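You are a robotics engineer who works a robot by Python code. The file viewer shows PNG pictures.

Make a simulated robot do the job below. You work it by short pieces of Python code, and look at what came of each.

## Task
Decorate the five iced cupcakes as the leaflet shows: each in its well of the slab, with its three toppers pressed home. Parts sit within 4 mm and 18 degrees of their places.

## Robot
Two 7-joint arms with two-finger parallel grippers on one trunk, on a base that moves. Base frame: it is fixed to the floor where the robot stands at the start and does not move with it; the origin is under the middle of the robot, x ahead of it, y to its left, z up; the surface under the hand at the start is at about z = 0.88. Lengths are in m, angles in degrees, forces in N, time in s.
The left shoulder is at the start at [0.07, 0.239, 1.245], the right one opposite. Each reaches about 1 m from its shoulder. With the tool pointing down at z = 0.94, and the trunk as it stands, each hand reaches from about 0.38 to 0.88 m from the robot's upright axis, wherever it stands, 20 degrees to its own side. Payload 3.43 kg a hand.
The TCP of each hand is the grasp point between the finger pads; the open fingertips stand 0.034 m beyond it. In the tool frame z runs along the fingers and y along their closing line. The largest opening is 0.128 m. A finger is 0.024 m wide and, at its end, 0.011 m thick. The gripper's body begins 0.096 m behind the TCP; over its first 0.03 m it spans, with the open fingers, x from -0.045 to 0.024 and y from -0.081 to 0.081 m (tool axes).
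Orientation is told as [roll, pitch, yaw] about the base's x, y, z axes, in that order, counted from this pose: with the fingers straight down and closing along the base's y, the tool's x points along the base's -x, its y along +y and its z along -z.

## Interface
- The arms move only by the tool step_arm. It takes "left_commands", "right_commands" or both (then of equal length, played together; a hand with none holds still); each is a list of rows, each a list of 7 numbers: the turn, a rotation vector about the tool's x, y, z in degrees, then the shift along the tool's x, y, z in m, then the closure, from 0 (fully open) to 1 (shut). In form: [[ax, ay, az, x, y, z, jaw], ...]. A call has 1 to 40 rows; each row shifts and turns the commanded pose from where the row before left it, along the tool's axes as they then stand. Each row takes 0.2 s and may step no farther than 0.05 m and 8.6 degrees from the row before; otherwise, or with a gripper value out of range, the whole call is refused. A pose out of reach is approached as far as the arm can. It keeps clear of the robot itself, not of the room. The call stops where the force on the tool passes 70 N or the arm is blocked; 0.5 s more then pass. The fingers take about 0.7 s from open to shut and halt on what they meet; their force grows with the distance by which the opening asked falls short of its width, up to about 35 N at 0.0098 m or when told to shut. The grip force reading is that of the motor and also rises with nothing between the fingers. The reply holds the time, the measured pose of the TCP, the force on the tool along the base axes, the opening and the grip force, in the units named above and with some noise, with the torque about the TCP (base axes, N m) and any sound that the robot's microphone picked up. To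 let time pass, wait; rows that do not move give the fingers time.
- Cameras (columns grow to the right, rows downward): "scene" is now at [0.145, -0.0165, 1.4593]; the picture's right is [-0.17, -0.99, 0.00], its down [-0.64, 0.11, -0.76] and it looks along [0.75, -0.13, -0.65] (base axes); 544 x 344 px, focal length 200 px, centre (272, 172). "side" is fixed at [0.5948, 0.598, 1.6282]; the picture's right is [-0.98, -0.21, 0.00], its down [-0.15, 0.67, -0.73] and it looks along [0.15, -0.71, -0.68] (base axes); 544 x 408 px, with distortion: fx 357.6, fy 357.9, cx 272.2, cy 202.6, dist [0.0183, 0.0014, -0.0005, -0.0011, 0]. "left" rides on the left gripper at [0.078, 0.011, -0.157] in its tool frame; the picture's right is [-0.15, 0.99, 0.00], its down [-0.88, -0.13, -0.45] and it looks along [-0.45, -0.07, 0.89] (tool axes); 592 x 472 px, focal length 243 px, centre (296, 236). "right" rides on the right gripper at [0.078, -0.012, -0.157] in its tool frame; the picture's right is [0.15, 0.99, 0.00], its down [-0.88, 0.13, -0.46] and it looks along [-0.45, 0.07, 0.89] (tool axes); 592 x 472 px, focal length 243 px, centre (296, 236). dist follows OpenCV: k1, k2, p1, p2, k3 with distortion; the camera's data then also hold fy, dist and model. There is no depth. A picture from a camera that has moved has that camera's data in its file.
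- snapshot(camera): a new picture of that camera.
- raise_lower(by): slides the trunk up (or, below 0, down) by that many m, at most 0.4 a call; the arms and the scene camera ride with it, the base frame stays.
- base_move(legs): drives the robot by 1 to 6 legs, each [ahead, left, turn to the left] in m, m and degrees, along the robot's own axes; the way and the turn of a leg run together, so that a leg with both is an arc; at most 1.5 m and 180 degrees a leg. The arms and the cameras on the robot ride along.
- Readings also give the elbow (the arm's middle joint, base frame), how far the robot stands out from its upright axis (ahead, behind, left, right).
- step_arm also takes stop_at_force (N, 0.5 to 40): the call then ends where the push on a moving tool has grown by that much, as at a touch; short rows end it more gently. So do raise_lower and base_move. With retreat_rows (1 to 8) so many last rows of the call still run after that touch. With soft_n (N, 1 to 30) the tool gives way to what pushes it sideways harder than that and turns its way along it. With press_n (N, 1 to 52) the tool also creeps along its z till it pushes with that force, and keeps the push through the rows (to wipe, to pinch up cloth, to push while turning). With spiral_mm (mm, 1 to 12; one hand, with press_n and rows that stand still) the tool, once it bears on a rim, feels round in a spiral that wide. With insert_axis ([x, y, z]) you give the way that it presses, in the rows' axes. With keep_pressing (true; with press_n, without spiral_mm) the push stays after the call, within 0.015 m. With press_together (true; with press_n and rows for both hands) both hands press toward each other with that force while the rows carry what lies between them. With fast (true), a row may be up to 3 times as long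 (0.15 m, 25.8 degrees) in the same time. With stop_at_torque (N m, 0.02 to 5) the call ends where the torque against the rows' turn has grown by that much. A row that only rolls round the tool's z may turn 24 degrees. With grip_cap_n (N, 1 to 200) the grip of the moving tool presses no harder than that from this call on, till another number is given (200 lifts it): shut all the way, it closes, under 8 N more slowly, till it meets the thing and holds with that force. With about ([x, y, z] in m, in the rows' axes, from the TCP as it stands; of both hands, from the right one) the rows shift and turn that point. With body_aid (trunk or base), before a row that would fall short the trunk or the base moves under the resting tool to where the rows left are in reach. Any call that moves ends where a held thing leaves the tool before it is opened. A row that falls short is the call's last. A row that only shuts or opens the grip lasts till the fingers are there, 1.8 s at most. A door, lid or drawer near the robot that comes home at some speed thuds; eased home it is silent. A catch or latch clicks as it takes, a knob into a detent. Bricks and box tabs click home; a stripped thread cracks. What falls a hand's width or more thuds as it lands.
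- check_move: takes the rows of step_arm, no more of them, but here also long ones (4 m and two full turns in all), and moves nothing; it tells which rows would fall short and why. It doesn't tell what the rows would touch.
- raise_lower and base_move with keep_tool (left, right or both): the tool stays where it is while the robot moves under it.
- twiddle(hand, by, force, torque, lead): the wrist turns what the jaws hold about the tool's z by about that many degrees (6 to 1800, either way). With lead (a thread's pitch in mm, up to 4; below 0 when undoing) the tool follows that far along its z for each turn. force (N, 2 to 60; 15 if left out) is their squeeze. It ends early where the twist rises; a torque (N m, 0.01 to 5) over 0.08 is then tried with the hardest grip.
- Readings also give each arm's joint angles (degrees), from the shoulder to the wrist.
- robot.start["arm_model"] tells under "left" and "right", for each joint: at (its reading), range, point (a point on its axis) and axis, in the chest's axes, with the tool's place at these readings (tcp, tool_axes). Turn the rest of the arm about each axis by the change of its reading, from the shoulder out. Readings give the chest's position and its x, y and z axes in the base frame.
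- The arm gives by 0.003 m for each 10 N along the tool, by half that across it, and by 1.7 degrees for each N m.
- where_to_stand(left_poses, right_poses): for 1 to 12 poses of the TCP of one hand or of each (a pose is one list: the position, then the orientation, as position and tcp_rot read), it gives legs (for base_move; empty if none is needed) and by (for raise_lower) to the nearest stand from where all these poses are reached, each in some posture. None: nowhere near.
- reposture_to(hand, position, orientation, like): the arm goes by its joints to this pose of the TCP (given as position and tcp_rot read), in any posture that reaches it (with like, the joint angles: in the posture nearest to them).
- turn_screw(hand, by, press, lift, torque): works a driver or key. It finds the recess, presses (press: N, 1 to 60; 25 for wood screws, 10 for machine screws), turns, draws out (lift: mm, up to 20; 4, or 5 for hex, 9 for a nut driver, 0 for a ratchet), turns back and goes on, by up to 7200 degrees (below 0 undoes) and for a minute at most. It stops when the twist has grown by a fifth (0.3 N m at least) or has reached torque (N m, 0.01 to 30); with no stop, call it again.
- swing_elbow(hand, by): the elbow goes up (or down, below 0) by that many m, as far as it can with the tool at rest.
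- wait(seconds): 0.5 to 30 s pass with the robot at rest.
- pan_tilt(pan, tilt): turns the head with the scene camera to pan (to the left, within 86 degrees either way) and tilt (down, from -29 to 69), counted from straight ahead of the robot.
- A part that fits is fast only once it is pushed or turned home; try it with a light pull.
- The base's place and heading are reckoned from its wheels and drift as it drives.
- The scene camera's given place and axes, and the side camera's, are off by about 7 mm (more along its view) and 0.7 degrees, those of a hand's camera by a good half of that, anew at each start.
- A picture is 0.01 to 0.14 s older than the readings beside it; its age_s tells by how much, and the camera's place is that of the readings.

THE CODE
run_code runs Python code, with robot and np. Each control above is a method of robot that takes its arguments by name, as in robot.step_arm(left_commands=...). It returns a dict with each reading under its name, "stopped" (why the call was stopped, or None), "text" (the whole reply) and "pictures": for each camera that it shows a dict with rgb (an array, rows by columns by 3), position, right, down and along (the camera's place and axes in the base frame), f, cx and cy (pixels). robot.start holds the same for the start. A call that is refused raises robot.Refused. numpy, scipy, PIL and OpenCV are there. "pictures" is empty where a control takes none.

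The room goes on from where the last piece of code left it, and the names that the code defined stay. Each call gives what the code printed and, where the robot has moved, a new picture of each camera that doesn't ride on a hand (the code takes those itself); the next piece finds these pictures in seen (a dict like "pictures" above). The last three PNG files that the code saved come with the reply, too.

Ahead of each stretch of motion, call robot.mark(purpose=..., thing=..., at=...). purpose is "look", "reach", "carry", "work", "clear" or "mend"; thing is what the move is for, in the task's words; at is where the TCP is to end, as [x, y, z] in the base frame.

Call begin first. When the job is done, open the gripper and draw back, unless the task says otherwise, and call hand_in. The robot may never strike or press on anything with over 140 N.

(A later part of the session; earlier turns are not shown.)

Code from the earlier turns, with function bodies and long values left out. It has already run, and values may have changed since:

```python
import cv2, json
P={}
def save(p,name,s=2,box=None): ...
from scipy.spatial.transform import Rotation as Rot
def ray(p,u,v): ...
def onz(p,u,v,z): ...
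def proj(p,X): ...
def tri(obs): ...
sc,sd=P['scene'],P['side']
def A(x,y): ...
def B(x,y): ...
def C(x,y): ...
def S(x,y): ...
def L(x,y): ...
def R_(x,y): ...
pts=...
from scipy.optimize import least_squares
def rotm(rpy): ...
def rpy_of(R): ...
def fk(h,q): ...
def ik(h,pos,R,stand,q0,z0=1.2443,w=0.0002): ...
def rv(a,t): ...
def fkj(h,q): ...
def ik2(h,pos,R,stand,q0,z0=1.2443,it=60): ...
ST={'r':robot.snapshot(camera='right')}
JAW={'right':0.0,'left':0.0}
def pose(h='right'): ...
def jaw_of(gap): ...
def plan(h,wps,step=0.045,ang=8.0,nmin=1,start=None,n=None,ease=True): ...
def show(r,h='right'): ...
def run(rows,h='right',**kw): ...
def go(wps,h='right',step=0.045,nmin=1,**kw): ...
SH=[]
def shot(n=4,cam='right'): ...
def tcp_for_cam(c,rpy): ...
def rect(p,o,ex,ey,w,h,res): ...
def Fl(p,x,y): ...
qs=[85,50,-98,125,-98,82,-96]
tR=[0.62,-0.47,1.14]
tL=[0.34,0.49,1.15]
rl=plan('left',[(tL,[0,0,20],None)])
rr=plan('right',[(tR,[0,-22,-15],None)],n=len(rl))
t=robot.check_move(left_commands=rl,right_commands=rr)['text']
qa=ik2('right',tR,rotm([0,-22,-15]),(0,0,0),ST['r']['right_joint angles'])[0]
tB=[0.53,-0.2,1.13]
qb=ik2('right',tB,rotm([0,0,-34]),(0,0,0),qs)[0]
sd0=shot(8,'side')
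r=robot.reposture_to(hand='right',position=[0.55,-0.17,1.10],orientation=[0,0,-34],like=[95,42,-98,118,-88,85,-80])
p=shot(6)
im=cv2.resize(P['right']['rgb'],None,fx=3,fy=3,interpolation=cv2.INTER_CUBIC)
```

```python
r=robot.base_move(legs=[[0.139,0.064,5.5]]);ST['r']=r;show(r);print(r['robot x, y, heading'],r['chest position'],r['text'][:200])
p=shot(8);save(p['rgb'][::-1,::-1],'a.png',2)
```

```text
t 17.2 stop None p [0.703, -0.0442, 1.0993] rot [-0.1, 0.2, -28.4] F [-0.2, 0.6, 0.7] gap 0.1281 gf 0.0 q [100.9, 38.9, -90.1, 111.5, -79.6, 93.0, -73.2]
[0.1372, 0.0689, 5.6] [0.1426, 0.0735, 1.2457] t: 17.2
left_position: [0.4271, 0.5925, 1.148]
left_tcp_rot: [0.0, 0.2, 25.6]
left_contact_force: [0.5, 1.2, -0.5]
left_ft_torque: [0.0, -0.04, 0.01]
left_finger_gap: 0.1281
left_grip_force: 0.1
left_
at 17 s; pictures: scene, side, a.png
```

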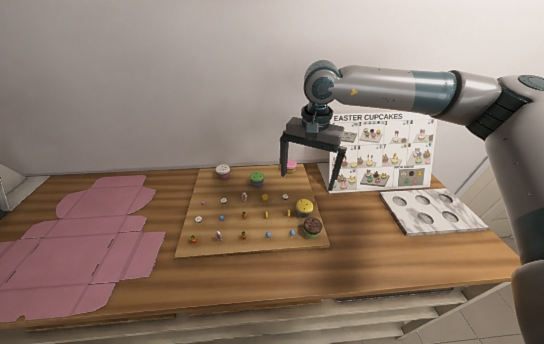

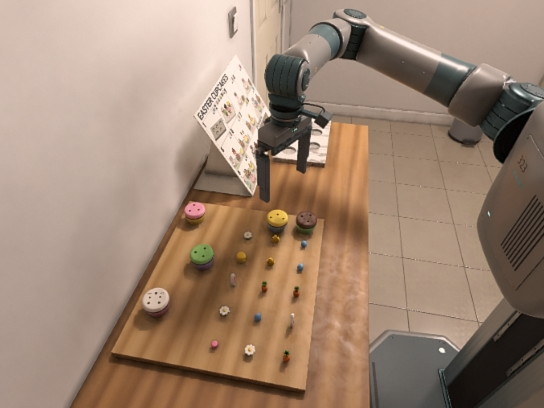

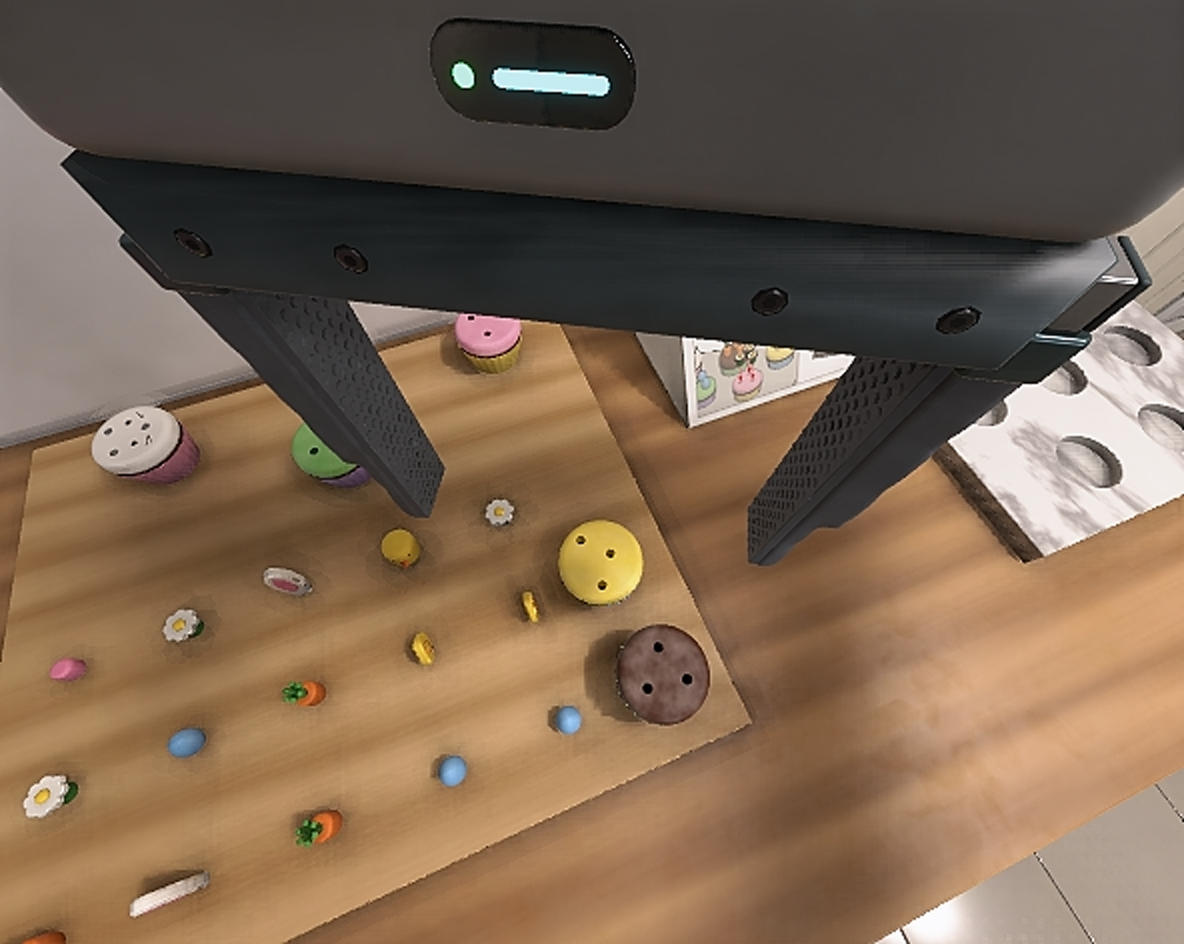

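```python
for s in SH: print(s['id'],s['cam'],s['tcp'])
rr=[robot.snapshot(camera='right')['pictures']['right'] for i in range(6)]
print(np.std([x['position'] for x in rr],0),np.std([x['along'] for x in rr],0))
p=SH[-1]
Rc=np.array([p['right'],p['down'],p['along']]).T
print(p['R'].T@(p['position']-p['tcp']));print(p['R'].T@Rc)
for sy in (1,-1):
    for sx in (1,-1):
        print(sx,sy,(np.array([592,472])-proj(p,p['tcp']+p['R']@[0.012*sx,0.064*sy,0.034])[0])*2, proj(p,p['tcp']+p['R']@[0.012*sx,0.064*sy,0.034])[0])
def crop(p,u,v,h=20,s=10):
    u0,v0=int(u)-h,int(v)-h
    im=cv2.copyMakeBorder(p['rgb'],100,100,100,100,cv2.BORDER_CONSTANT)[v0+100:v0+100+2*h,u0+100:u0+100+2*h]
    return cv2.resize(im,None,fx=s,fy=s,interpolation=cv2.INTER_CUBIC),u0,v0
a,u0,v0=crop(SH[4] if False else p,210,205,28,12);b,u1,v1=crop(p,382,228,28,12);print(u0,v0,u1,v1)
save(np.hstack([a,b]),'a.png',1)
```

```text
0 right [ 0.8384 -0.4134  1.1605]
1 right [ 0.8168 -0.4677  1.0377]
2 side [ 0.8168 -0.4677  1.0377]
3 right [ 0.6196 -0.4698  1.1412]
4 scene [ 0.6196 -0.4698  1.1412]
5 side [ 0.6196 -0.4698  1.1412]
6 right [ 0.5496 -0.1692  1.1003]
7 right [ 0.703  -0.0442  1.0993]
[0. 0. 0.] [0. 0. 0.]
[ 0.077  -0.0113 -0.1562]
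[[ 0.1462 -0.8812 -0.4496]
 [ 0.9893  0.1295  0.0677]
 [-0.0014 -0.4546  0.8906]]
1 1 [437.5659 518.3826] [373.2171 212.8087]
-1 1 [453.2916 468.0998] [365.3542 237.9501]
1 -1 [746.4571 561.7891] [218.7714 191.1054]
-1 -1 [746.6538 507.1154] [218.6731 218.4423]
182 177 354 200
at 17 s; pictures: a.png
```

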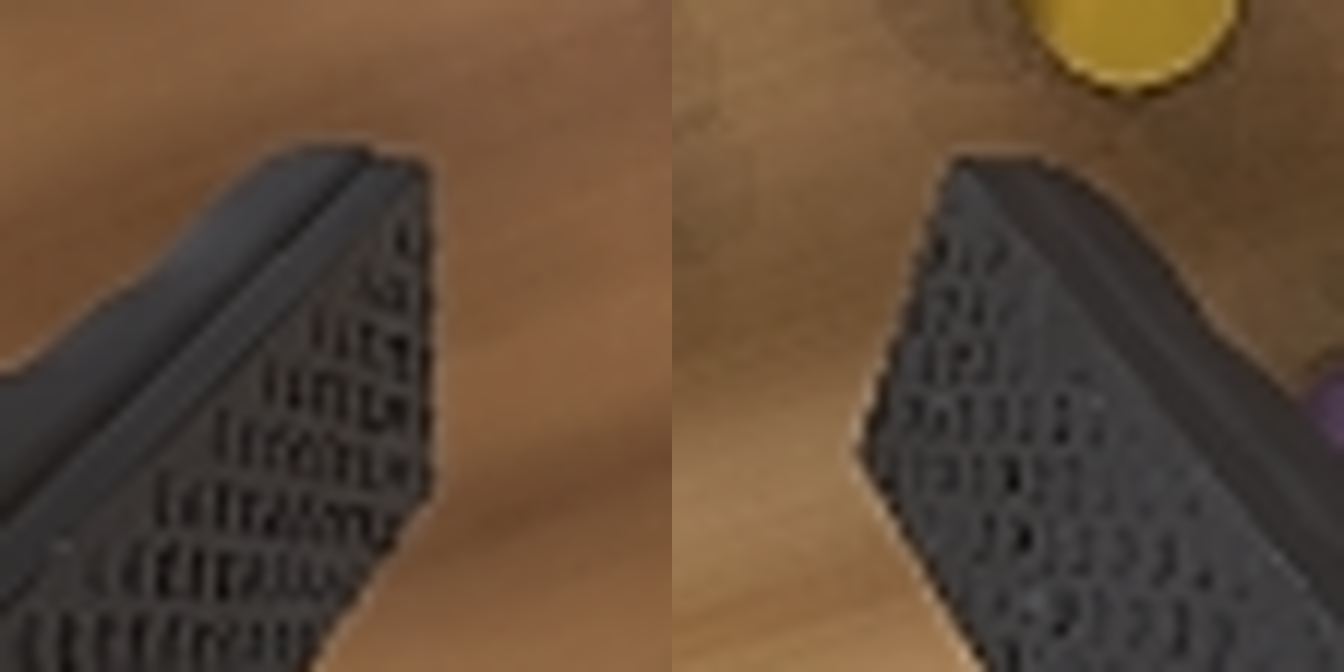

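```python
def gal(p,uvs,h=24,s=7,cols=4,name='a.png'):
    T=[]
    for uv in uvs:
        a,u0,v0=crop(p,uv[0],uv[1],h,s);a=a.copy();cv2.putText(a,f'{u0},{v0}',(3,14),0,0.5,(255,255,255),1);T.append(a)
    while len(T)%cols:T.append(np.zeros_like(T[0]))
    save(np.vstack([np.hstack(T[i:i+cols]) for i in range(0,len(T),cols)]),name,1)
def F2(x,y): return ((1184-x)/2,(944-y)/2)
gal(SH[7],[F2(*a) for a in [(600,562),(663,675),(140,440),(488,340),(400,548),(287,582),(422,650),(530,606),(305,692),(318,828),(170,893),(183,625),(48,796),(68,669),(186,742),(452,770)]],h=24,s=7)
gal(SH[6],[F2(*a) for a in [(405,542),(130,382),(192,466),(76,499),(205,545),(306,503),(88,590),(90,696),(288,430),(222,641),(332,592),(350,470)]],h=24,s=7,name='b.png')
```

```text
at 17 s; pictures: a.png, b.png
```

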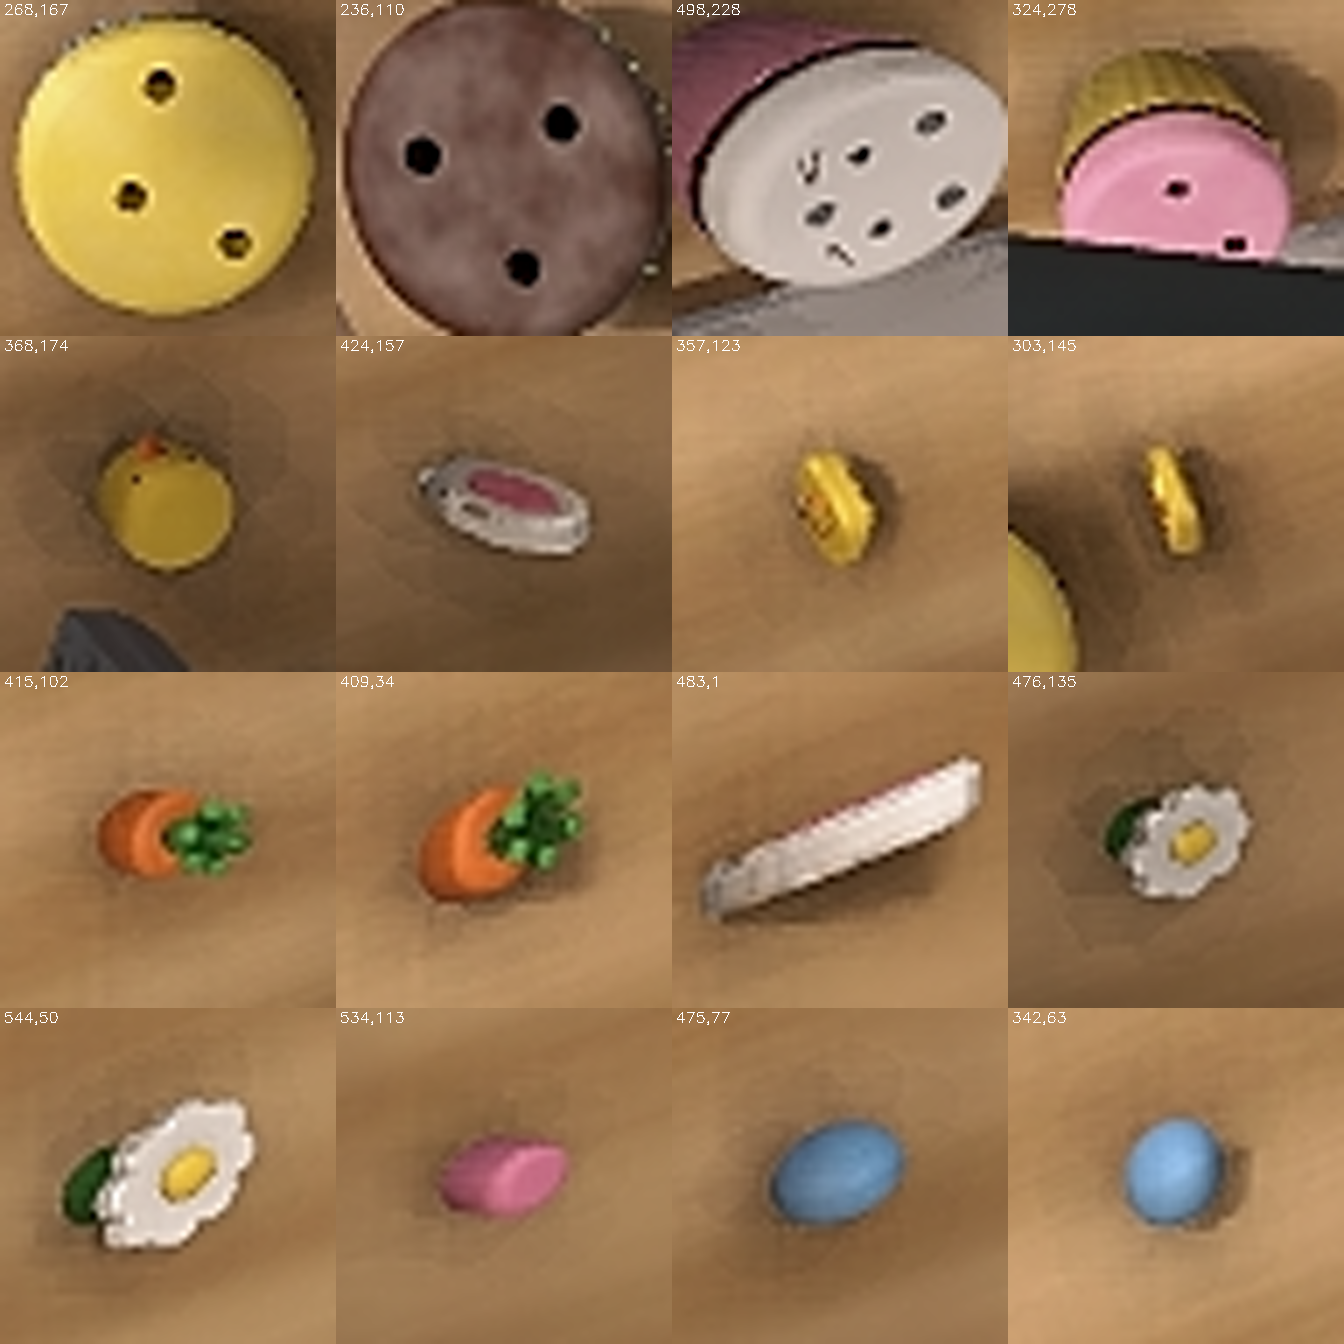

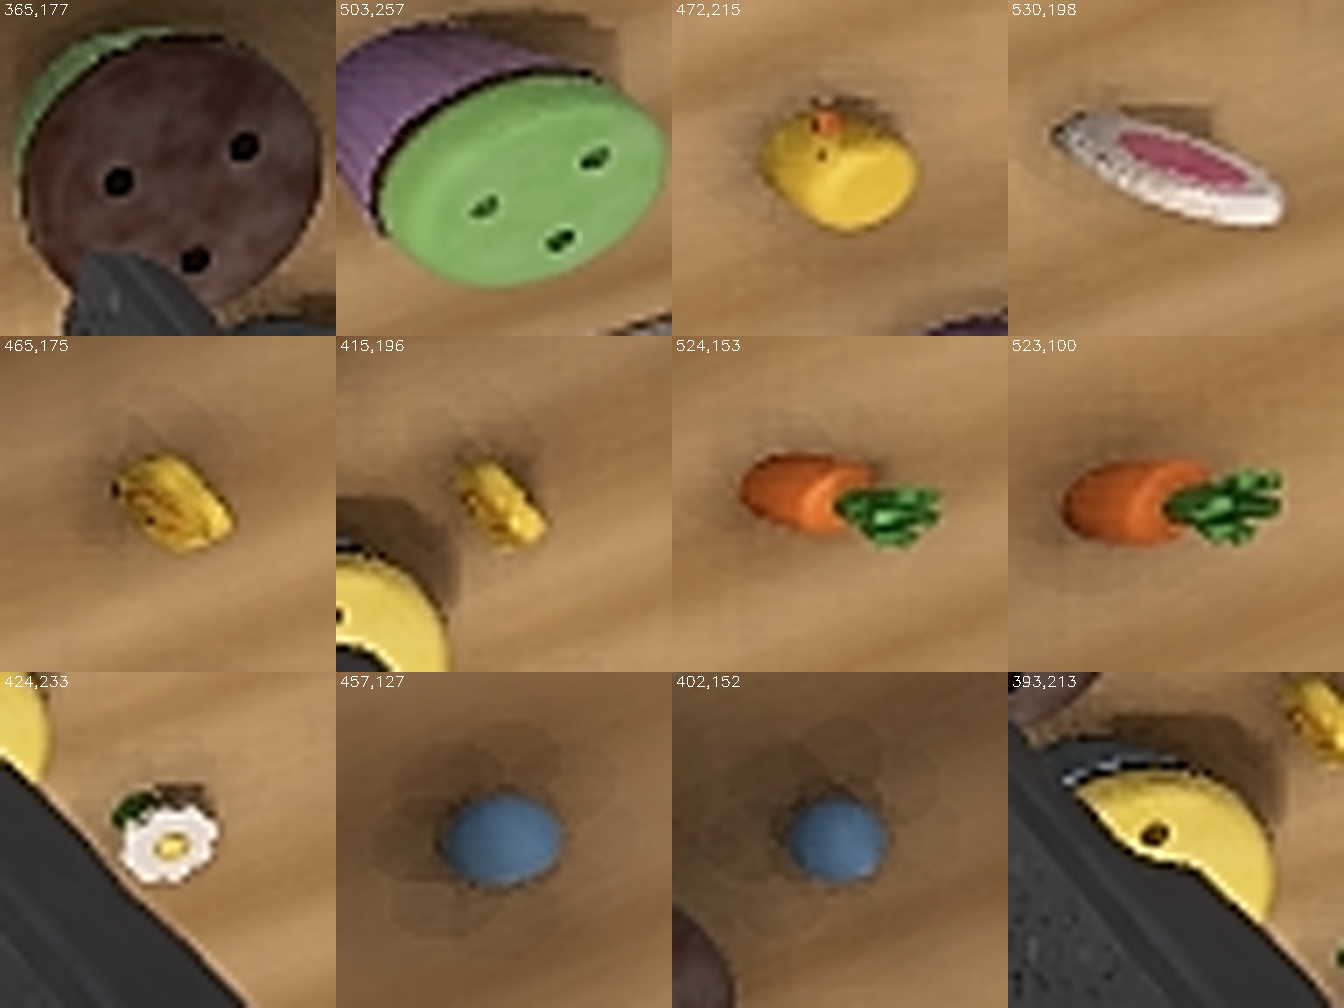

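```python
from scipy import ndimage as ndi
def blob(p,u,v,kind,h=None):
    h=h or {'hole':6,'egg':14,'fl':6,'nose':14}[kind]
    for it in range(3):
        u0,v0=int(round(u))-h,int(round(v))-h
        if u0<0 or v0<0 or u0+2*h>p['rgb'].shape[1] or v0+2*h>p['rgb'].shape[0]: return None
        a=p['rgb'][v0:v0+2*h,u0:u0+2*h].astype(float)
        if kind=='hole':
            g=a.mean(2);bg=np.median(g);w=np.clip((0.92-g/bg)/0.45,0,1)
        elif kind=='egg': w=np.clip(((a[...,2]-a[...,0])/(a.sum(2)+1)+0.16)/0.26,0,1)
        elif kind=='fl': w=np.clip(((a[...,1]-a[...,2])/(a[...,1]+1)-0.15)/0.35,0,1)
        elif kind=='nose': w=np.clip(((a[...,2]-a[...,1])/(a.sum(2)+1)+0.08)/0.11,0,1)
        lab,n=ndi.label(w>0.5)
        if n==0: return None
        cs=np.array(ndi.center_of_mass(w,lab,range(1,n+1)))[:,::-1]+0.5+[u0,v0]
        k=np.argmin(np.linalg.norm(cs-[u,v],axis=1));m=ndi.binary_dilation(ndi.binary_fill_holes(lab==k+1),iterations=1)
        w=np.where(ndi.binary_erosion(m,iterations=2),1,w)*m
        cy,cx=ndi.center_of_mass(w);u,v=cx+0.5+u0,cy+0.5+v0
    return u,v,w.sum()
for k,v in P.items(): v['cam']=k;v['id']='s'+k;v['pre']=True
for s in SH: s['pre']=s['id']<7
OBS=[]
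def kind_of(n): return 'hole' if n[0]=='h' and n[1] in 'WYBGP' else 'egg' if n.startswith('egg') else 'fl' if n.startswith('fl') else 'nose' if n=='nose' else None
def add(p,n,u,v,sg=None,h=None):
    k=kind_of(n)
    if k and sg is None:
        b=blob(p,u,v,k,h)
        if b is None or np.hypot(b[0]-u,b[1]-v)>4: print('miss',p['id'],n,b);return
        u,v=b[:2]
    OBS.append((p,n,u,v,sg or (0.3 if k else 0.7)))
s7=SH[7];s6=SH[6];s3=SH[3]
for n,xy in dict(hY0=(611,553),hY1=(581,540),hY2=(602,586),hB0=(658,647),hB1=(648,688),hB2=(687,679),hW0=(146,427),hW1=(109,431),hW2=(114,453),hG0=(315,451),hP2=(487,334),egg1=(568,720),egg2=(452,770),egg3=(186,742),fl1=(499,512),fl2=(180,625),fl3=(43,796),nose=(68,669),bFR=(752,722),slabFL=(1042,557),lfBL=(689,427),bBL=(33,451)).items(): add(s7,n,*F2(*xy))
for n,xy in dict(hB0=(399,516),hB1=(384,548),hB2=(420,538),hY2=(356,472),hG0=(113,361),hG1=(104,385),hG2=(135,371),egg1=(332,592),egg2=(222,641),fl1=(288,428),bFR=(504,584),slabFL=(776,427),lfBL=(485,350)).items(): add(s6,n,*F2(*xy))
for n,xy in dict(slabFL=(427,763),slabFR=(823,711),slabBL=(449,549),slabBR=(738,530),lfBL=(239,555),lfBR=(677,522),hP2=(105,440),hP1=(132,428)).items(): add(s3,n,*F2(*xy),h=4)
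for n,xy in dict(slabBL=(280,816),lfBR=(873,891)).items(): add(SH[1],n,*F2(*xy))
for n in ['slabBL','slabFL','slabFR','bFL','egg2','egg3','nose']:
    for o in pts[n]:
        if o[0] is P['right']: add(o[0],n,o[1],o[2],h=9)
sdA=SH[5];scA=SH[4]
for n in ['lfTL','lfTR','lfBL','lfBR','slabBL','slabFL','slabFR','slabBR','bFL','bFR','bBL','bBR','egg1','egg2','egg3','nose','fl1','fl2','fl3']:
    for o in pts[n]:
        if o[0] is sd: add(sdA,n,o[1],o[2],sg=0.5)
        if o[0] is sc and n not in('fl3',): add(scA,n,o[1],o[2],sg=0.5)
        if o[0] is P['left']: add(o[0],n,o[1],o[2],sg=0.6)
for n,xy in dict(lfTL=(246,444),lfTR=(905,527)).items(): add(SH[0],n,*F2(*xy))
# holes in the side picture, from the top views above
for c,hs in [((0.9372,0.2297),dict(hW0=(186,135),hW1=(98,120),hW2=(117,192))),((0.883,0.0894),dict(hG0=(145,98),hG1=(119,176),hG2=(198,160))),((0.9563,-0.0522),dict(hP0=(116,116),hP1=(198,125),hP2=(149,189))),((0.7254,-0.068),dict(hY0=(190,146),hY1=(140,93),hY2=(149,206))),((0.6482,-0.0822),dict(hB0=(166,106),hB1=(117,171),hB2=(195,181)))]:
    for n,(x,y) in hs.items():
        uv=proj(sdA,[c[0]+0.045-y*0.0003,c[1]+0.045-x*0.0003,0.935])[0];add(sdA,n,*uv,sg=0.35)
CAL={k:np.zeros(6) for k in ['right','left','side','scene']};CAL['pre']=np.zeros(3)
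def fix(p,C=None):
    C=C or CAL;c=C[p['cam']];Rc=np.array([p['right'],p['down'],p['along']]).T
    U,_,Vt=np.linalg.svd(Rc);Rc=U@Vt
    o=np.array(p['position'])+Rc@c[:3];Rc=Rc@Rot.from_rotvec(c[3:]).as_matrix()
    if p.get('pre') or p['cam']=='side':
        Rz=rv([0,0,1],C['pre'][2]);o=Rz@o+[C['pre'][0],C['pre'][1],0];Rc=Rz@Rc
    q=dict(p);q.update(position=o,right=Rc[:,0],down=Rc[:,1],along=Rc[:,2]);return q
print(np.mean([s['R'].T@(s['position']-s['tcp']) for s in SH if s['cam']=='right'],0),np.std([s['R'].T@(s['position']-s['tcp']) for s in SH if s['cam']=='right'],0))
X3={}
def ba(verbose=True):
    names=sorted({o[1] for o in OBS if sum(a[1]==o[1] for a in OBS)>1})
    for n in names:
        if n not in X3: X3[n]=tri([(fix(o[0]),o[2],o[3]) for o in OBS if o[1]==n])[0]
    idx={n:i for i,n in enumerate(names)};pics={}
    for o in OBS:
        if o[1] in idx: pics.setdefault(o[0]['id'],(o[0],[]))[1].append(o)
    G=[(p,np.array([idx[o[1]] for o in os]),np.array([o[2:4] for o in os]),np.array([o[4] for o in os]),os) for p,os in pics.values()]
    ks=['right','left','side','scene'];sg=np.r_[[.003,.003,.005,.006,.006,.006]*2,[.006,.006,.012,.01,.01,.01]*2,.003,.003,.005]
    def un(x):
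        C={k:x[6*i:6*i+6] for i,k in enumerate(ks)};C['pre']=x[24:27];return C,x[27:].reshape(-1,3)
    def f(x):
        C,X=un(x);return np.concatenate([((proj(fix(p,C),X[i])-uv)/s[:,None]).ravel() for p,i,uv,s,_ in G]+[x[:27]/sg])
    x0=np.r_[np.concatenate([CAL[k] for k in ks]),CAL['pre'],np.concatenate([X3[n] for n in names])]
    s=least_squares(f,x0,loss='soft_l1',x_scale=0.001);C,X=un(s.x);CAL.update(C);X3.update(zip(names,X))
    sd_=np.sqrt(np.diag(np.linalg.inv(s.jac.T@s.jac)))
    print('right',CAL['right'],'+-',sd_[:6],'pre',CAL['pre'])
    if verbose:
        for p,i,uv,sg_,os in G:
            e=proj(fix(p),X[i])-uv;print(p['id'],p['cam'],len(i),'rms',np.sqrt((e**2).mean()).round(2),[(o[1],ee.round(1).tolist()) for o,ee in zip(os,e) if np.hypot(*ee)>1.2])
ba()
for n in sorted(X3): print(n,X3[n])
```

```text
[ 0.0777 -0.012  -0.1567] [0.0007 0.0006 0.0004]
right [-0.002   0.0008  0.004  -0.0032  0.0033 -0.0011] +- [0.0016 0.0018 0.0011 0.0018 0.0023 0.0021] pre [0.0043 0.0011 0.0026]
7 right 22 rms 2.05 [('hG0', [-2.9, 13.3])]
6 right 13 rms 0.35 [('slabFL', [0.9, -0.8])]
3 right 8 rms 0.79 [('slabFL', [0.1, -2.4]), ('slabBL', [0.4, -1.4])]
1 right 2 rms 0.09 []
sright right 7 rms 0.84 [('slabFL', [-0.9, 2.6])]
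4 scene 18 rms 0.33 []
5 side 33 rms 0.21 []
sleft left 9 rms 0.56 [('slabFL', [-1.1, 1.5])]
0 right 2 rms 0.19 []
bBL [0.9799 0.3531 0.8985]
bBR [ 0.9935 -0.1049  0.8966]
bFL [0.5823 0.3411 0.8993]
bFR [ 0.596  -0.1165  0.8988]
egg1 [ 0.6373 -0.0056  0.9105]
egg2 [0.6352 0.0689 0.9102]
egg3 [0.7056 0.2204 0.9099]
fl1 [ 0.7867 -0.0008  0.9153]
fl2 [0.7807 0.2233 0.9139]
fl3 [0.7038 0.2955 0.9148]
hB0 [ 0.6553 -0.07    0.9446]
hB1 [ 0.6367 -0.0553  0.9445]
hB2 [ 0.6335 -0.0789  0.9443]
hG0 [0.8878 0.1058 0.9436]
hG1 [0.8653 0.1126 0.9439]
hG2 [0.87   0.0894 0.9438]
hP1 [ 0.9522 -0.0497  0.9428]
hP2 [ 0.9328 -0.0348  0.9428]
hW0 [0.9315 0.2298 0.9429]
hW1 [0.9361 0.2556 0.943 ]
hW2 [0.9147 0.2501 0.9431]
hY0 [ 0.7199 -0.0639  0.9431]
hY1 [ 0.7353 -0.0488  0.9434]
hY2 [ 0.702  -0.0514  0.9442]
lfBL [ 0.8211 -0.179   0.8874]
lfBR [ 0.8311 -0.598   0.8869]
lfTL [ 0.97   -0.1763  1.1453]
lfTR [ 0.9776 -0.5922  1.1467]
nose [0.7782 0.2971 0.9071]
slabBL [ 0.8004 -0.3695  0.9   ]
slabBR [ 0.8093 -0.6522  0.8965]
slabFL [ 0.6214 -0.3734  0.899 ]
slabFR [ 0.6283 -0.6517  0.9009]
at 17 s; pictures: none, as the robot has not moved
```

```python
OBS[:]=[(o[0],'hG1',*o[2:]) if (o[0]['id']==7 and o[1]=='hG0') else o for o in OBS if not(o[1]=='slabFL' and o[0]['id'] in (3,'sleft'))]
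ba(False)
def visible(p,X):
    Rt,t=p['R'],p['tcp'];uv=proj(fix(p),X)[0]
    if not(8<uv[0]<584 and 8<uv[1]<285+0.1*(uv[0]-100)-8): return False
    g=p.get('gap',0.128)/2
    for sy in (1,-1):
        c=np.array([[x,sy*(g+y),z] for x in(-.014,.014) for y,z in((-0.002,.036),(.013,.036),(-0.002,-.1),(.028,-.1),(.022,-.02))])
        hull=cv2.convexHull(proj(fix(p),t+c@Rt.T).astype(np.float32))
        if cv2.pointPolygonTest(hull,tuple(map(float,uv)),True)>-5: return False
    return True
GONE=set()
def track(p,names=None,tol=3.5):
    out=[]
    for n in (names or list(X3)):
        k=kind_of(n)
        if not k or n in GONE or not visible(p,X3[n]): continue
        uv=proj(fix(p),X3[n])[0];dep=(X3[n]-p['position'])@p['along'];rpx=243/dep
        b=blob(p,*uv,k,h=int(np.clip({'hole':.0065,'egg':.018,'fl':.007,'nose':.018}[k]*rpx,4,30)))
        if b is None or np.hypot(*(uv-b[:2]))>tol: out.append((n,'x'));continue
        OBS.append((p,n,b[0],b[1],0.3 if k in('hole','egg') else 0.45));out.append((n,(np.array(b[:2])-uv).round(1).tolist()))
    print('track',p['id'],out)
_shot=shot
def shot(n=4,cam='right'):
    p=_shot(n,cam);p['gap']=ST['r']['right_finger_gap']
    if cam=='right':   # the camera's place is free of noise: take the TCP from it
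        Rc=np.array([p['right'],p['down'],p['along']]).T;U,_,Vt=np.linalg.svd(Rc);Rc=U@Vt
        p['R']=Rc@RTC.T;p['tcp']=p['position']-p['R']@PTC
    return p
RTC=Rot.from_matrix([s['R'].T@np.array([s['right'],s['down'],s['along']]).T for s in SH if s['cam']=='right']).mean().as_matrix()
PTC=np.array([0.0777,-0.012,-0.1567]);print(RTC)
cY=(X3['hY0']+(X3['hY1']+X3['hY2'])/2)/2;print(cY)
robot.mark(purpose='reach',thing='yellow cupcake',at=[cY[0],cY[1],0.955])
go([([cY[0],cY[1],1.0],[0,0,-30],0.40)],nmin=4,grip_cap_n=10)
p=shot(6);track(p);ba();save(p['rgb'][::-1,::-1],'a.png',2);print(p['tcp'],rpy_of(p['R']))
```

```text
right [-0.001   0.0007  0.0045 -0.004   0.0018 -0.0009] +- [0.0015 0.0018 0.0011 0.0018 0.0021 0.0021] pre [0.0041 0.0016 0.0016]
[[ 0.1466 -0.8808 -0.4501]
 [ 0.9892  0.13    0.0677]
 [-0.0011 -0.4552  0.8904]]
[ 0.72   -0.0567  0.9425]
t 18.8 stop None p [0.7188, -0.0583, 0.9992] rot [0.0, 0.0, -30.0] F [0.0, 0.1, -0.1] gap 0.1068 gf 0.0 q [91.8, 40.1, -93.8, 110.4, -89.7, 87.1, -74.2]
track 8 [('egg1', [-1.6, -0.5]), ('egg2', [-1.8, -0.4]), ('hB0', [-1.7, -0.4]), ('hB1', [-2.0, -0.4]), ('hB2', [-1.9, -0.6]), ('hG0', [-1.6, -0.6]), ('hG1', [-1.5, -0.6]), ('hG2', [-1.7, -0.4]), ('hY0', [-1.5, -0.1]), ('hY1', [-1.3, -0.4]), ('hY2', [-1.8, -0.6])]
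right [ 0.0027  0.003   0.0059 -0.004  -0.0062 -0.0046] +- [0.0014 0.0018 0.0011 0.0014 0.0017 0.002 ] pre [0.0044 0.0018 0.002 ]
7 right 22 rms 0.22 []
6 right 13 rms 0.25 []
3 right 7 rms 0.72 [('slabBL', [1.9, -1.2]), ('lfBR', [0.3, -1.2])]
1 right 2 rms 0.31 []
sright right 7 rms 0.9 [('slabFL', [-0.8, 3.0])]
4 scene 18 rms 0.35 [('slabBR', [1.2, -0.0])]
5 side 33 rms 0.22 []
sleft left 8 rms 0.29 []
0 right 2 rms 0.22 []
8 right 11 rms 0.17 []
[ 0.7191 -0.0584  1.0008] [ -0.2139  -0.0909 -30.1309]
at 19 s; pictures: scene, side, a.png
```

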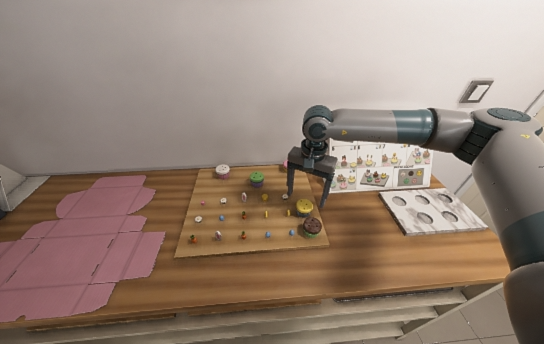

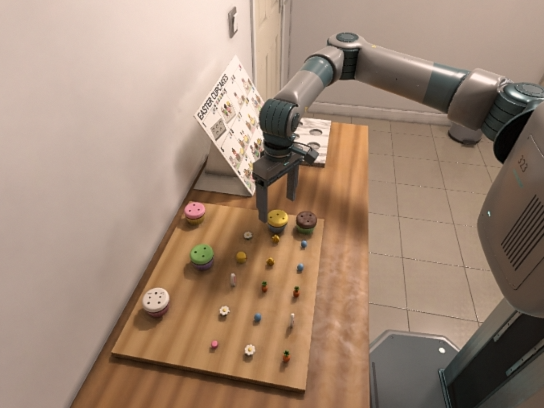

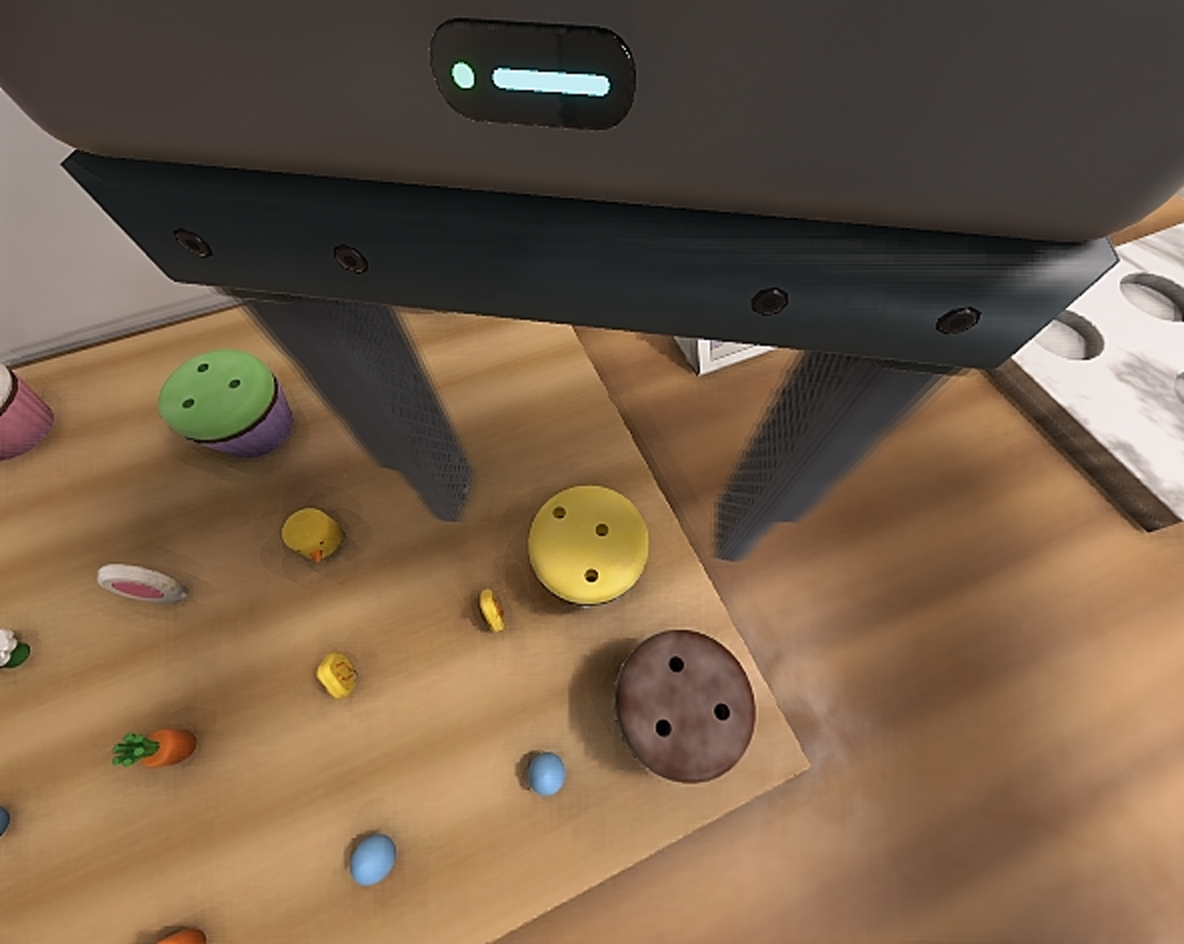

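```python
OBS[:]=[o for o in OBS if o[0]['id']!=8 and not(o[1]=='slabFL' and o[0]['id']=='sright')]
rs=[robot.snapshot(camera='right') for i in range(4)]
for x in rs: print(x['pictures']['right']['position'],x['pictures']['right']['along'],x['pictures']['right']['age_s'])
print(SH[8]['position'],SH[8]['along'])
p=shot(4);p['gap']=0.077;track(p);ba();save(p['rgb'][::-1,::-1],'a.png',2);print(p['tcp'],rpy_of(p['R']))
for n in ['hY0','hY1','hY2','hB0','hB1','hB2','bFR']:print(n,X3[n])
```

```text
[ 0.6461 -0.0288  1.1577] [ 0.4215 -0.1699 -0.8907] 0.046
[ 0.6461 -0.0288  1.1577] [ 0.4215 -0.1699 -0.8907] 0.046
[ 0.6461 -0.0288  1.1577] [ 0.4215 -0.1699 -0.8907] 0.046
[ 0.6461 -0.0288  1.1577] [ 0.4215 -0.1699 -0.8907] 0.046
[ 0.646  -0.0291  1.1575] [ 0.4228 -0.171  -0.8899]
track 9 [('egg1', [0.5, 0.0]), ('egg2', [0.6, -0.1]), ('hB0', [0.2, -0.2]), ('hB1', [0.4, -0.1]), ('hB2', [0.3, -0.1]), ('hG0', [0.4, 0.5]), ('hG1', [0.6, 0.3]), ('hG2', [0.6, 0.5]), ('hY0', [0.3, 0.1]), ('hY1', [0.4, 0.0]), ('hY2', [0.2, -0.0])]
right [ 0.0021  0.0022  0.0057 -0.0041 -0.0036 -0.0033] +- [0.0013 0.0017 0.0011 0.0012 0.0015 0.002 ] pre [0.0045 0.0024 0.0012]
7 right 22 rms 0.21 []
6 right 13 rms 0.22 []
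3 right 7 rms 0.64 [('slabBL', [1.5, -1.3])]
1 right 2 rms 0.24 []
sright right 6 rms 0.39 []
4 scene 18 rms 0.33 []
5 side 33 rms 0.2 []
sleft left 8 rms 0.28 []
0 right 2 rms 0.21 []
9 right 11 rms 0.12 []
[ 0.719  -0.0579  1.0009] [ -0.1869   0.0202 -30.1524]
hY0 [ 0.7228 -0.0635  0.9415]
hY1 [ 0.7382 -0.0481  0.9417]
hY2 [ 0.7046 -0.0508  0.9428]
hB0 [ 0.6577 -0.0693  0.9438]
hB1 [ 0.6391 -0.0547  0.9438]
hB2 [ 0.6358 -0.0781  0.944 ]
bFR [ 0.5985 -0.1157  0.8971]
at 21 s; pictures: a.png
```

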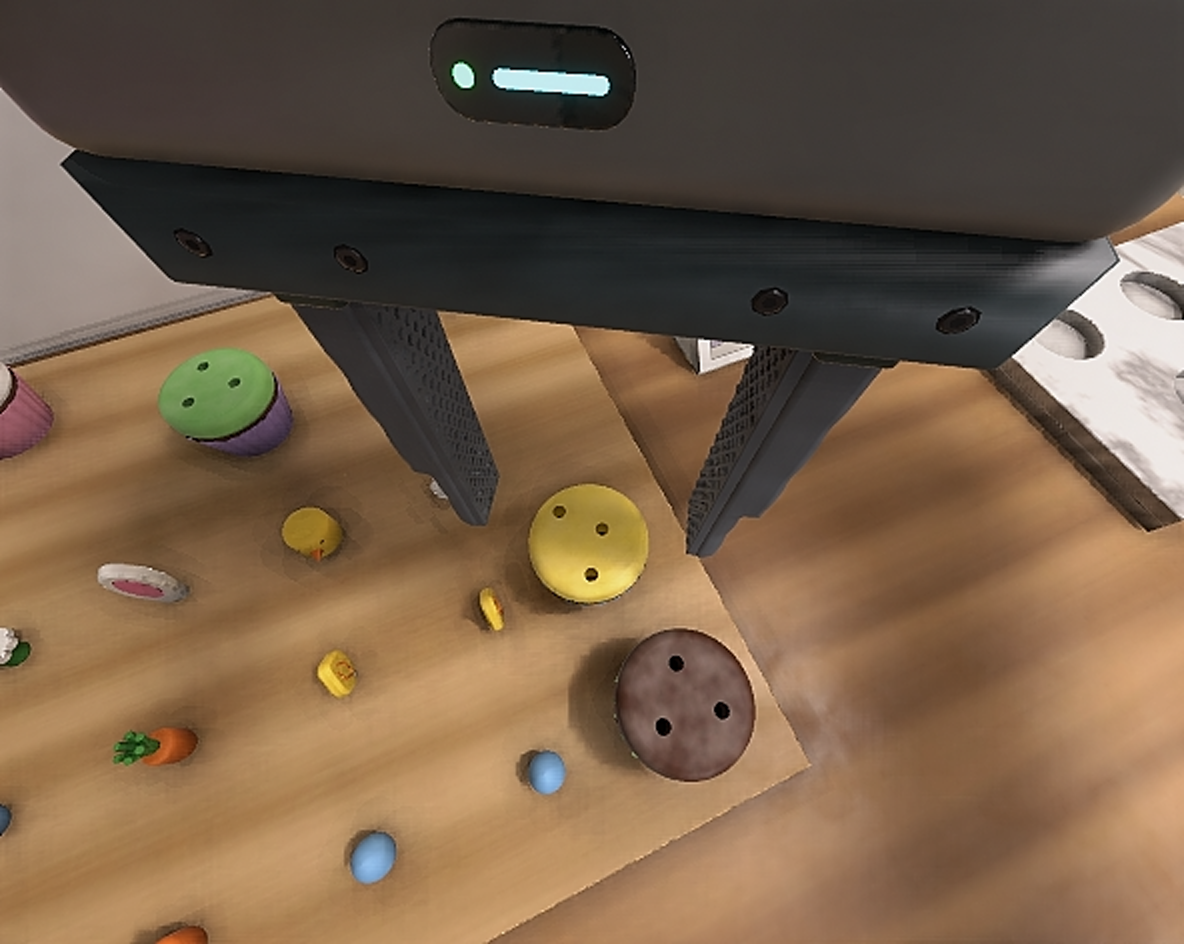

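```python
def settle():
    last=None
    for i in range(14):
        x=robot.snapshot(camera='right')['pictures']['right'];v=np.r_[x['position'],np.array(x['along'])*0.3,np.array(x['right'])*0.3]
        if last is not None and np.abs(v-last).max()<6e-5: break
        last=v
    Rc=np.array([x['right'],x['down'],x['along']]).T;U,_,Vt=np.linalg.svd(Rc);R=U@Vt@RTC.T
    ST['pose']=(np.array(x['position'])-R@PTC,R);return i
def pose(h='right'):
    if h=='right' and ST.get('pose'): return ST['pose']
    r=ST['r'];return np.array(r[h+'_position']),rotm(r[h+'_tcp_rot'])
def run(rows,h='right',st=True,**kw):
    r=robot.step_arm(**{h+'_commands':rows},**kw);ST['r']=r;ST['pose']=None;JAW[h]=rows[-1][6];show(r,h)
    if st: n=settle();print('   settled',n,pose()[0],rpy_of(pose()[1]).round(2))
    return r
def still(j,n=1): return [[0,0,0,0,0,0,float(j)]]*n
settle()
cY=(X3['hY0']+(X3['hY1']+X3['hY2'])/2)/2;print(cY)
robot.mark(purpose='reach',thing='yellow cupcake',at=[cY[0],cY[1],0.954])
r=go([([cY[0],cY[1],0.954],[0,0,-30],None)],nmin=3)
p=shot(3);track(p)
r=run(still(1.0),grip_cap_n=10)
p=shot(3);save(p['rgb'][::-1,::-1],'a.png',2);print(r['text'])
```

```text
[ 0.7221 -0.0565  0.9419]
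t 22.6 stop None p [0.7225, -0.0566, 0.9529] rot [0.2, -0.1, -30.1] F [0.1, -0.5, 0.2] gap 0.0769 gf 0.0 q [87.8, 39.6, -95.8, 109.3, -94.3, 83.4, -74.4]
   settled 1 [ 0.7219 -0.0565  0.9542] [  0.19  -0.15 -30.25]
track 10 [('egg1', [0.6, -1.5]), ('egg2', 'x'), ('hB0', [0.0, -1.0]), ('hB1', [0.2, -1.4]), ('hB2', [-0.0, -1.5]), ('hG0', [0.5, -0.2]), ('hG1', [0.4, -0.1]), ('hG2', [0.2, 0.0]), ('hY0', [-0.1, -0.4]), ('hY1', [0.3, -0.4]), ('hY2', [-0.0, -0.8])]
t 24.3 stop None p [0.7224, -0.0563, 0.9529] rot [0.3, 0.1, -29.9] F [-0.3, -0.4, -0.5] gap 0.0562 gf 9.0 q [87.7, 39.7, -95.7, 109.2, -94.1, 83.4, -74.9]
   settled 1 [ 0.7224 -0.0574  0.9535] [  0.23   0.22 -29.81]
t: 24.3
left_position: [0.4262, 0.5919, 1.1489]
left_tcp_rot: [-0.1, 0.0, 25.8]
left_contact_force: [-0.2, 0.7, 0.0]
left_mean force: [0.04, -0.19, -0.13]
left_ft_torque: [-0.01, 0.01, 0.0]
left_finger_gap: 0.1281
left_grip_force: 0.0
left_joint angles: [106.3, 93.0, -78.8, 130.4, -72.1, 111.0, -119.1]
left_elbow: [0.149, 0.7438, 1.2585]
right_position: [0.7224, -0.0563, 0.9529]
right_tcp_rot: [0.3, 0.1, -29.9]
right_contact_force: [-0.3, -0.4, -0.5]
right_mean force: [-0.1, 0.1, -0.07]
right_ft_torque: [-0.01, -0.01, -0.01]
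right_finger_gap: 0.0562
right_grip_force: 9.0
right_joint angles: [87.7, 39.7, -95.7, 109.2, -94.1, 83.4, -74.9]
right_elbow: [0.6016, -0.374, 1.2289]
right joints allow a turn about the tool's z of: [250.0, -90.0]
trunk travel left (down, up): [-0.727, 0.213]
robot x, y, heading: [0.1371, 0.0688, 5.5]
stands out: [0.627, 0.299, 0.744, 0.558]
chest position: [0.1419, 0.0732, 1.2465]
chest axes: [[0.9955, 0.0948, -0.0031], [-0.0948, 0.9955, -0.0011], [0.003, 0.0014, 1.0]]
head pan, tilt: [-9.9, 40.1]
at 24 s; pictures: scene, side, a.png
```

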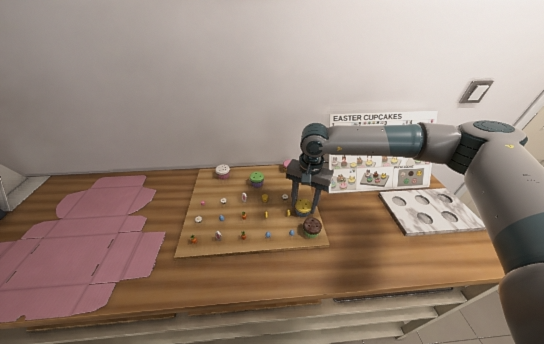

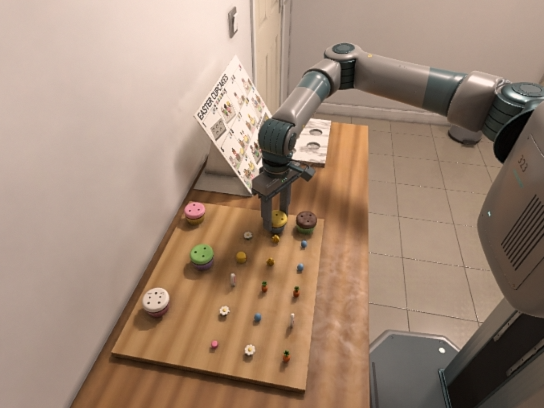

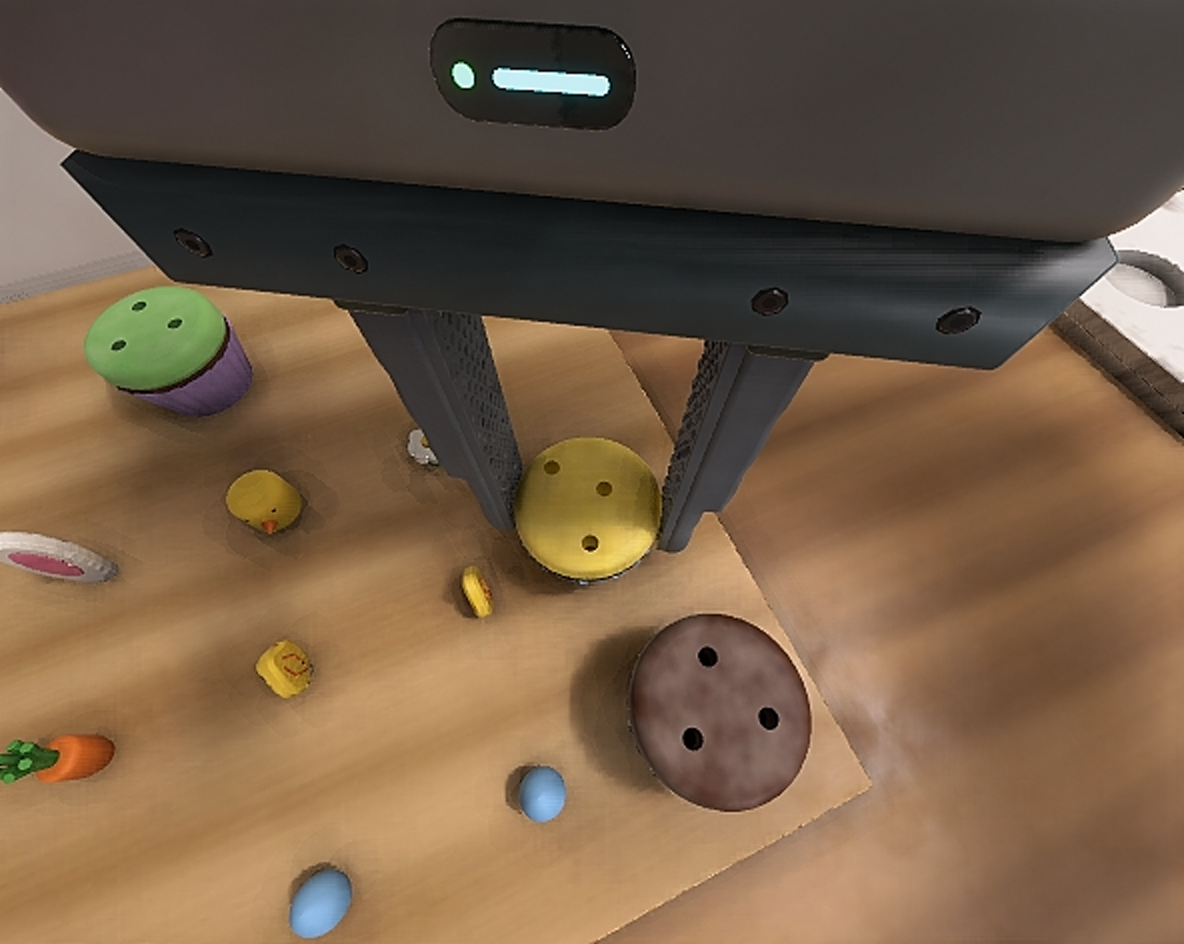

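```python
a,u0,v0=crop(SH[10],243,208,28,12);b,u1,v1=crop(SH[10],355,222,28,12);print(u0,v0,u1,v1)
save(np.hstack([a,b]),'a.png',1)
```

```text
215 180 327 194
at 24 s; pictures: a.png
```

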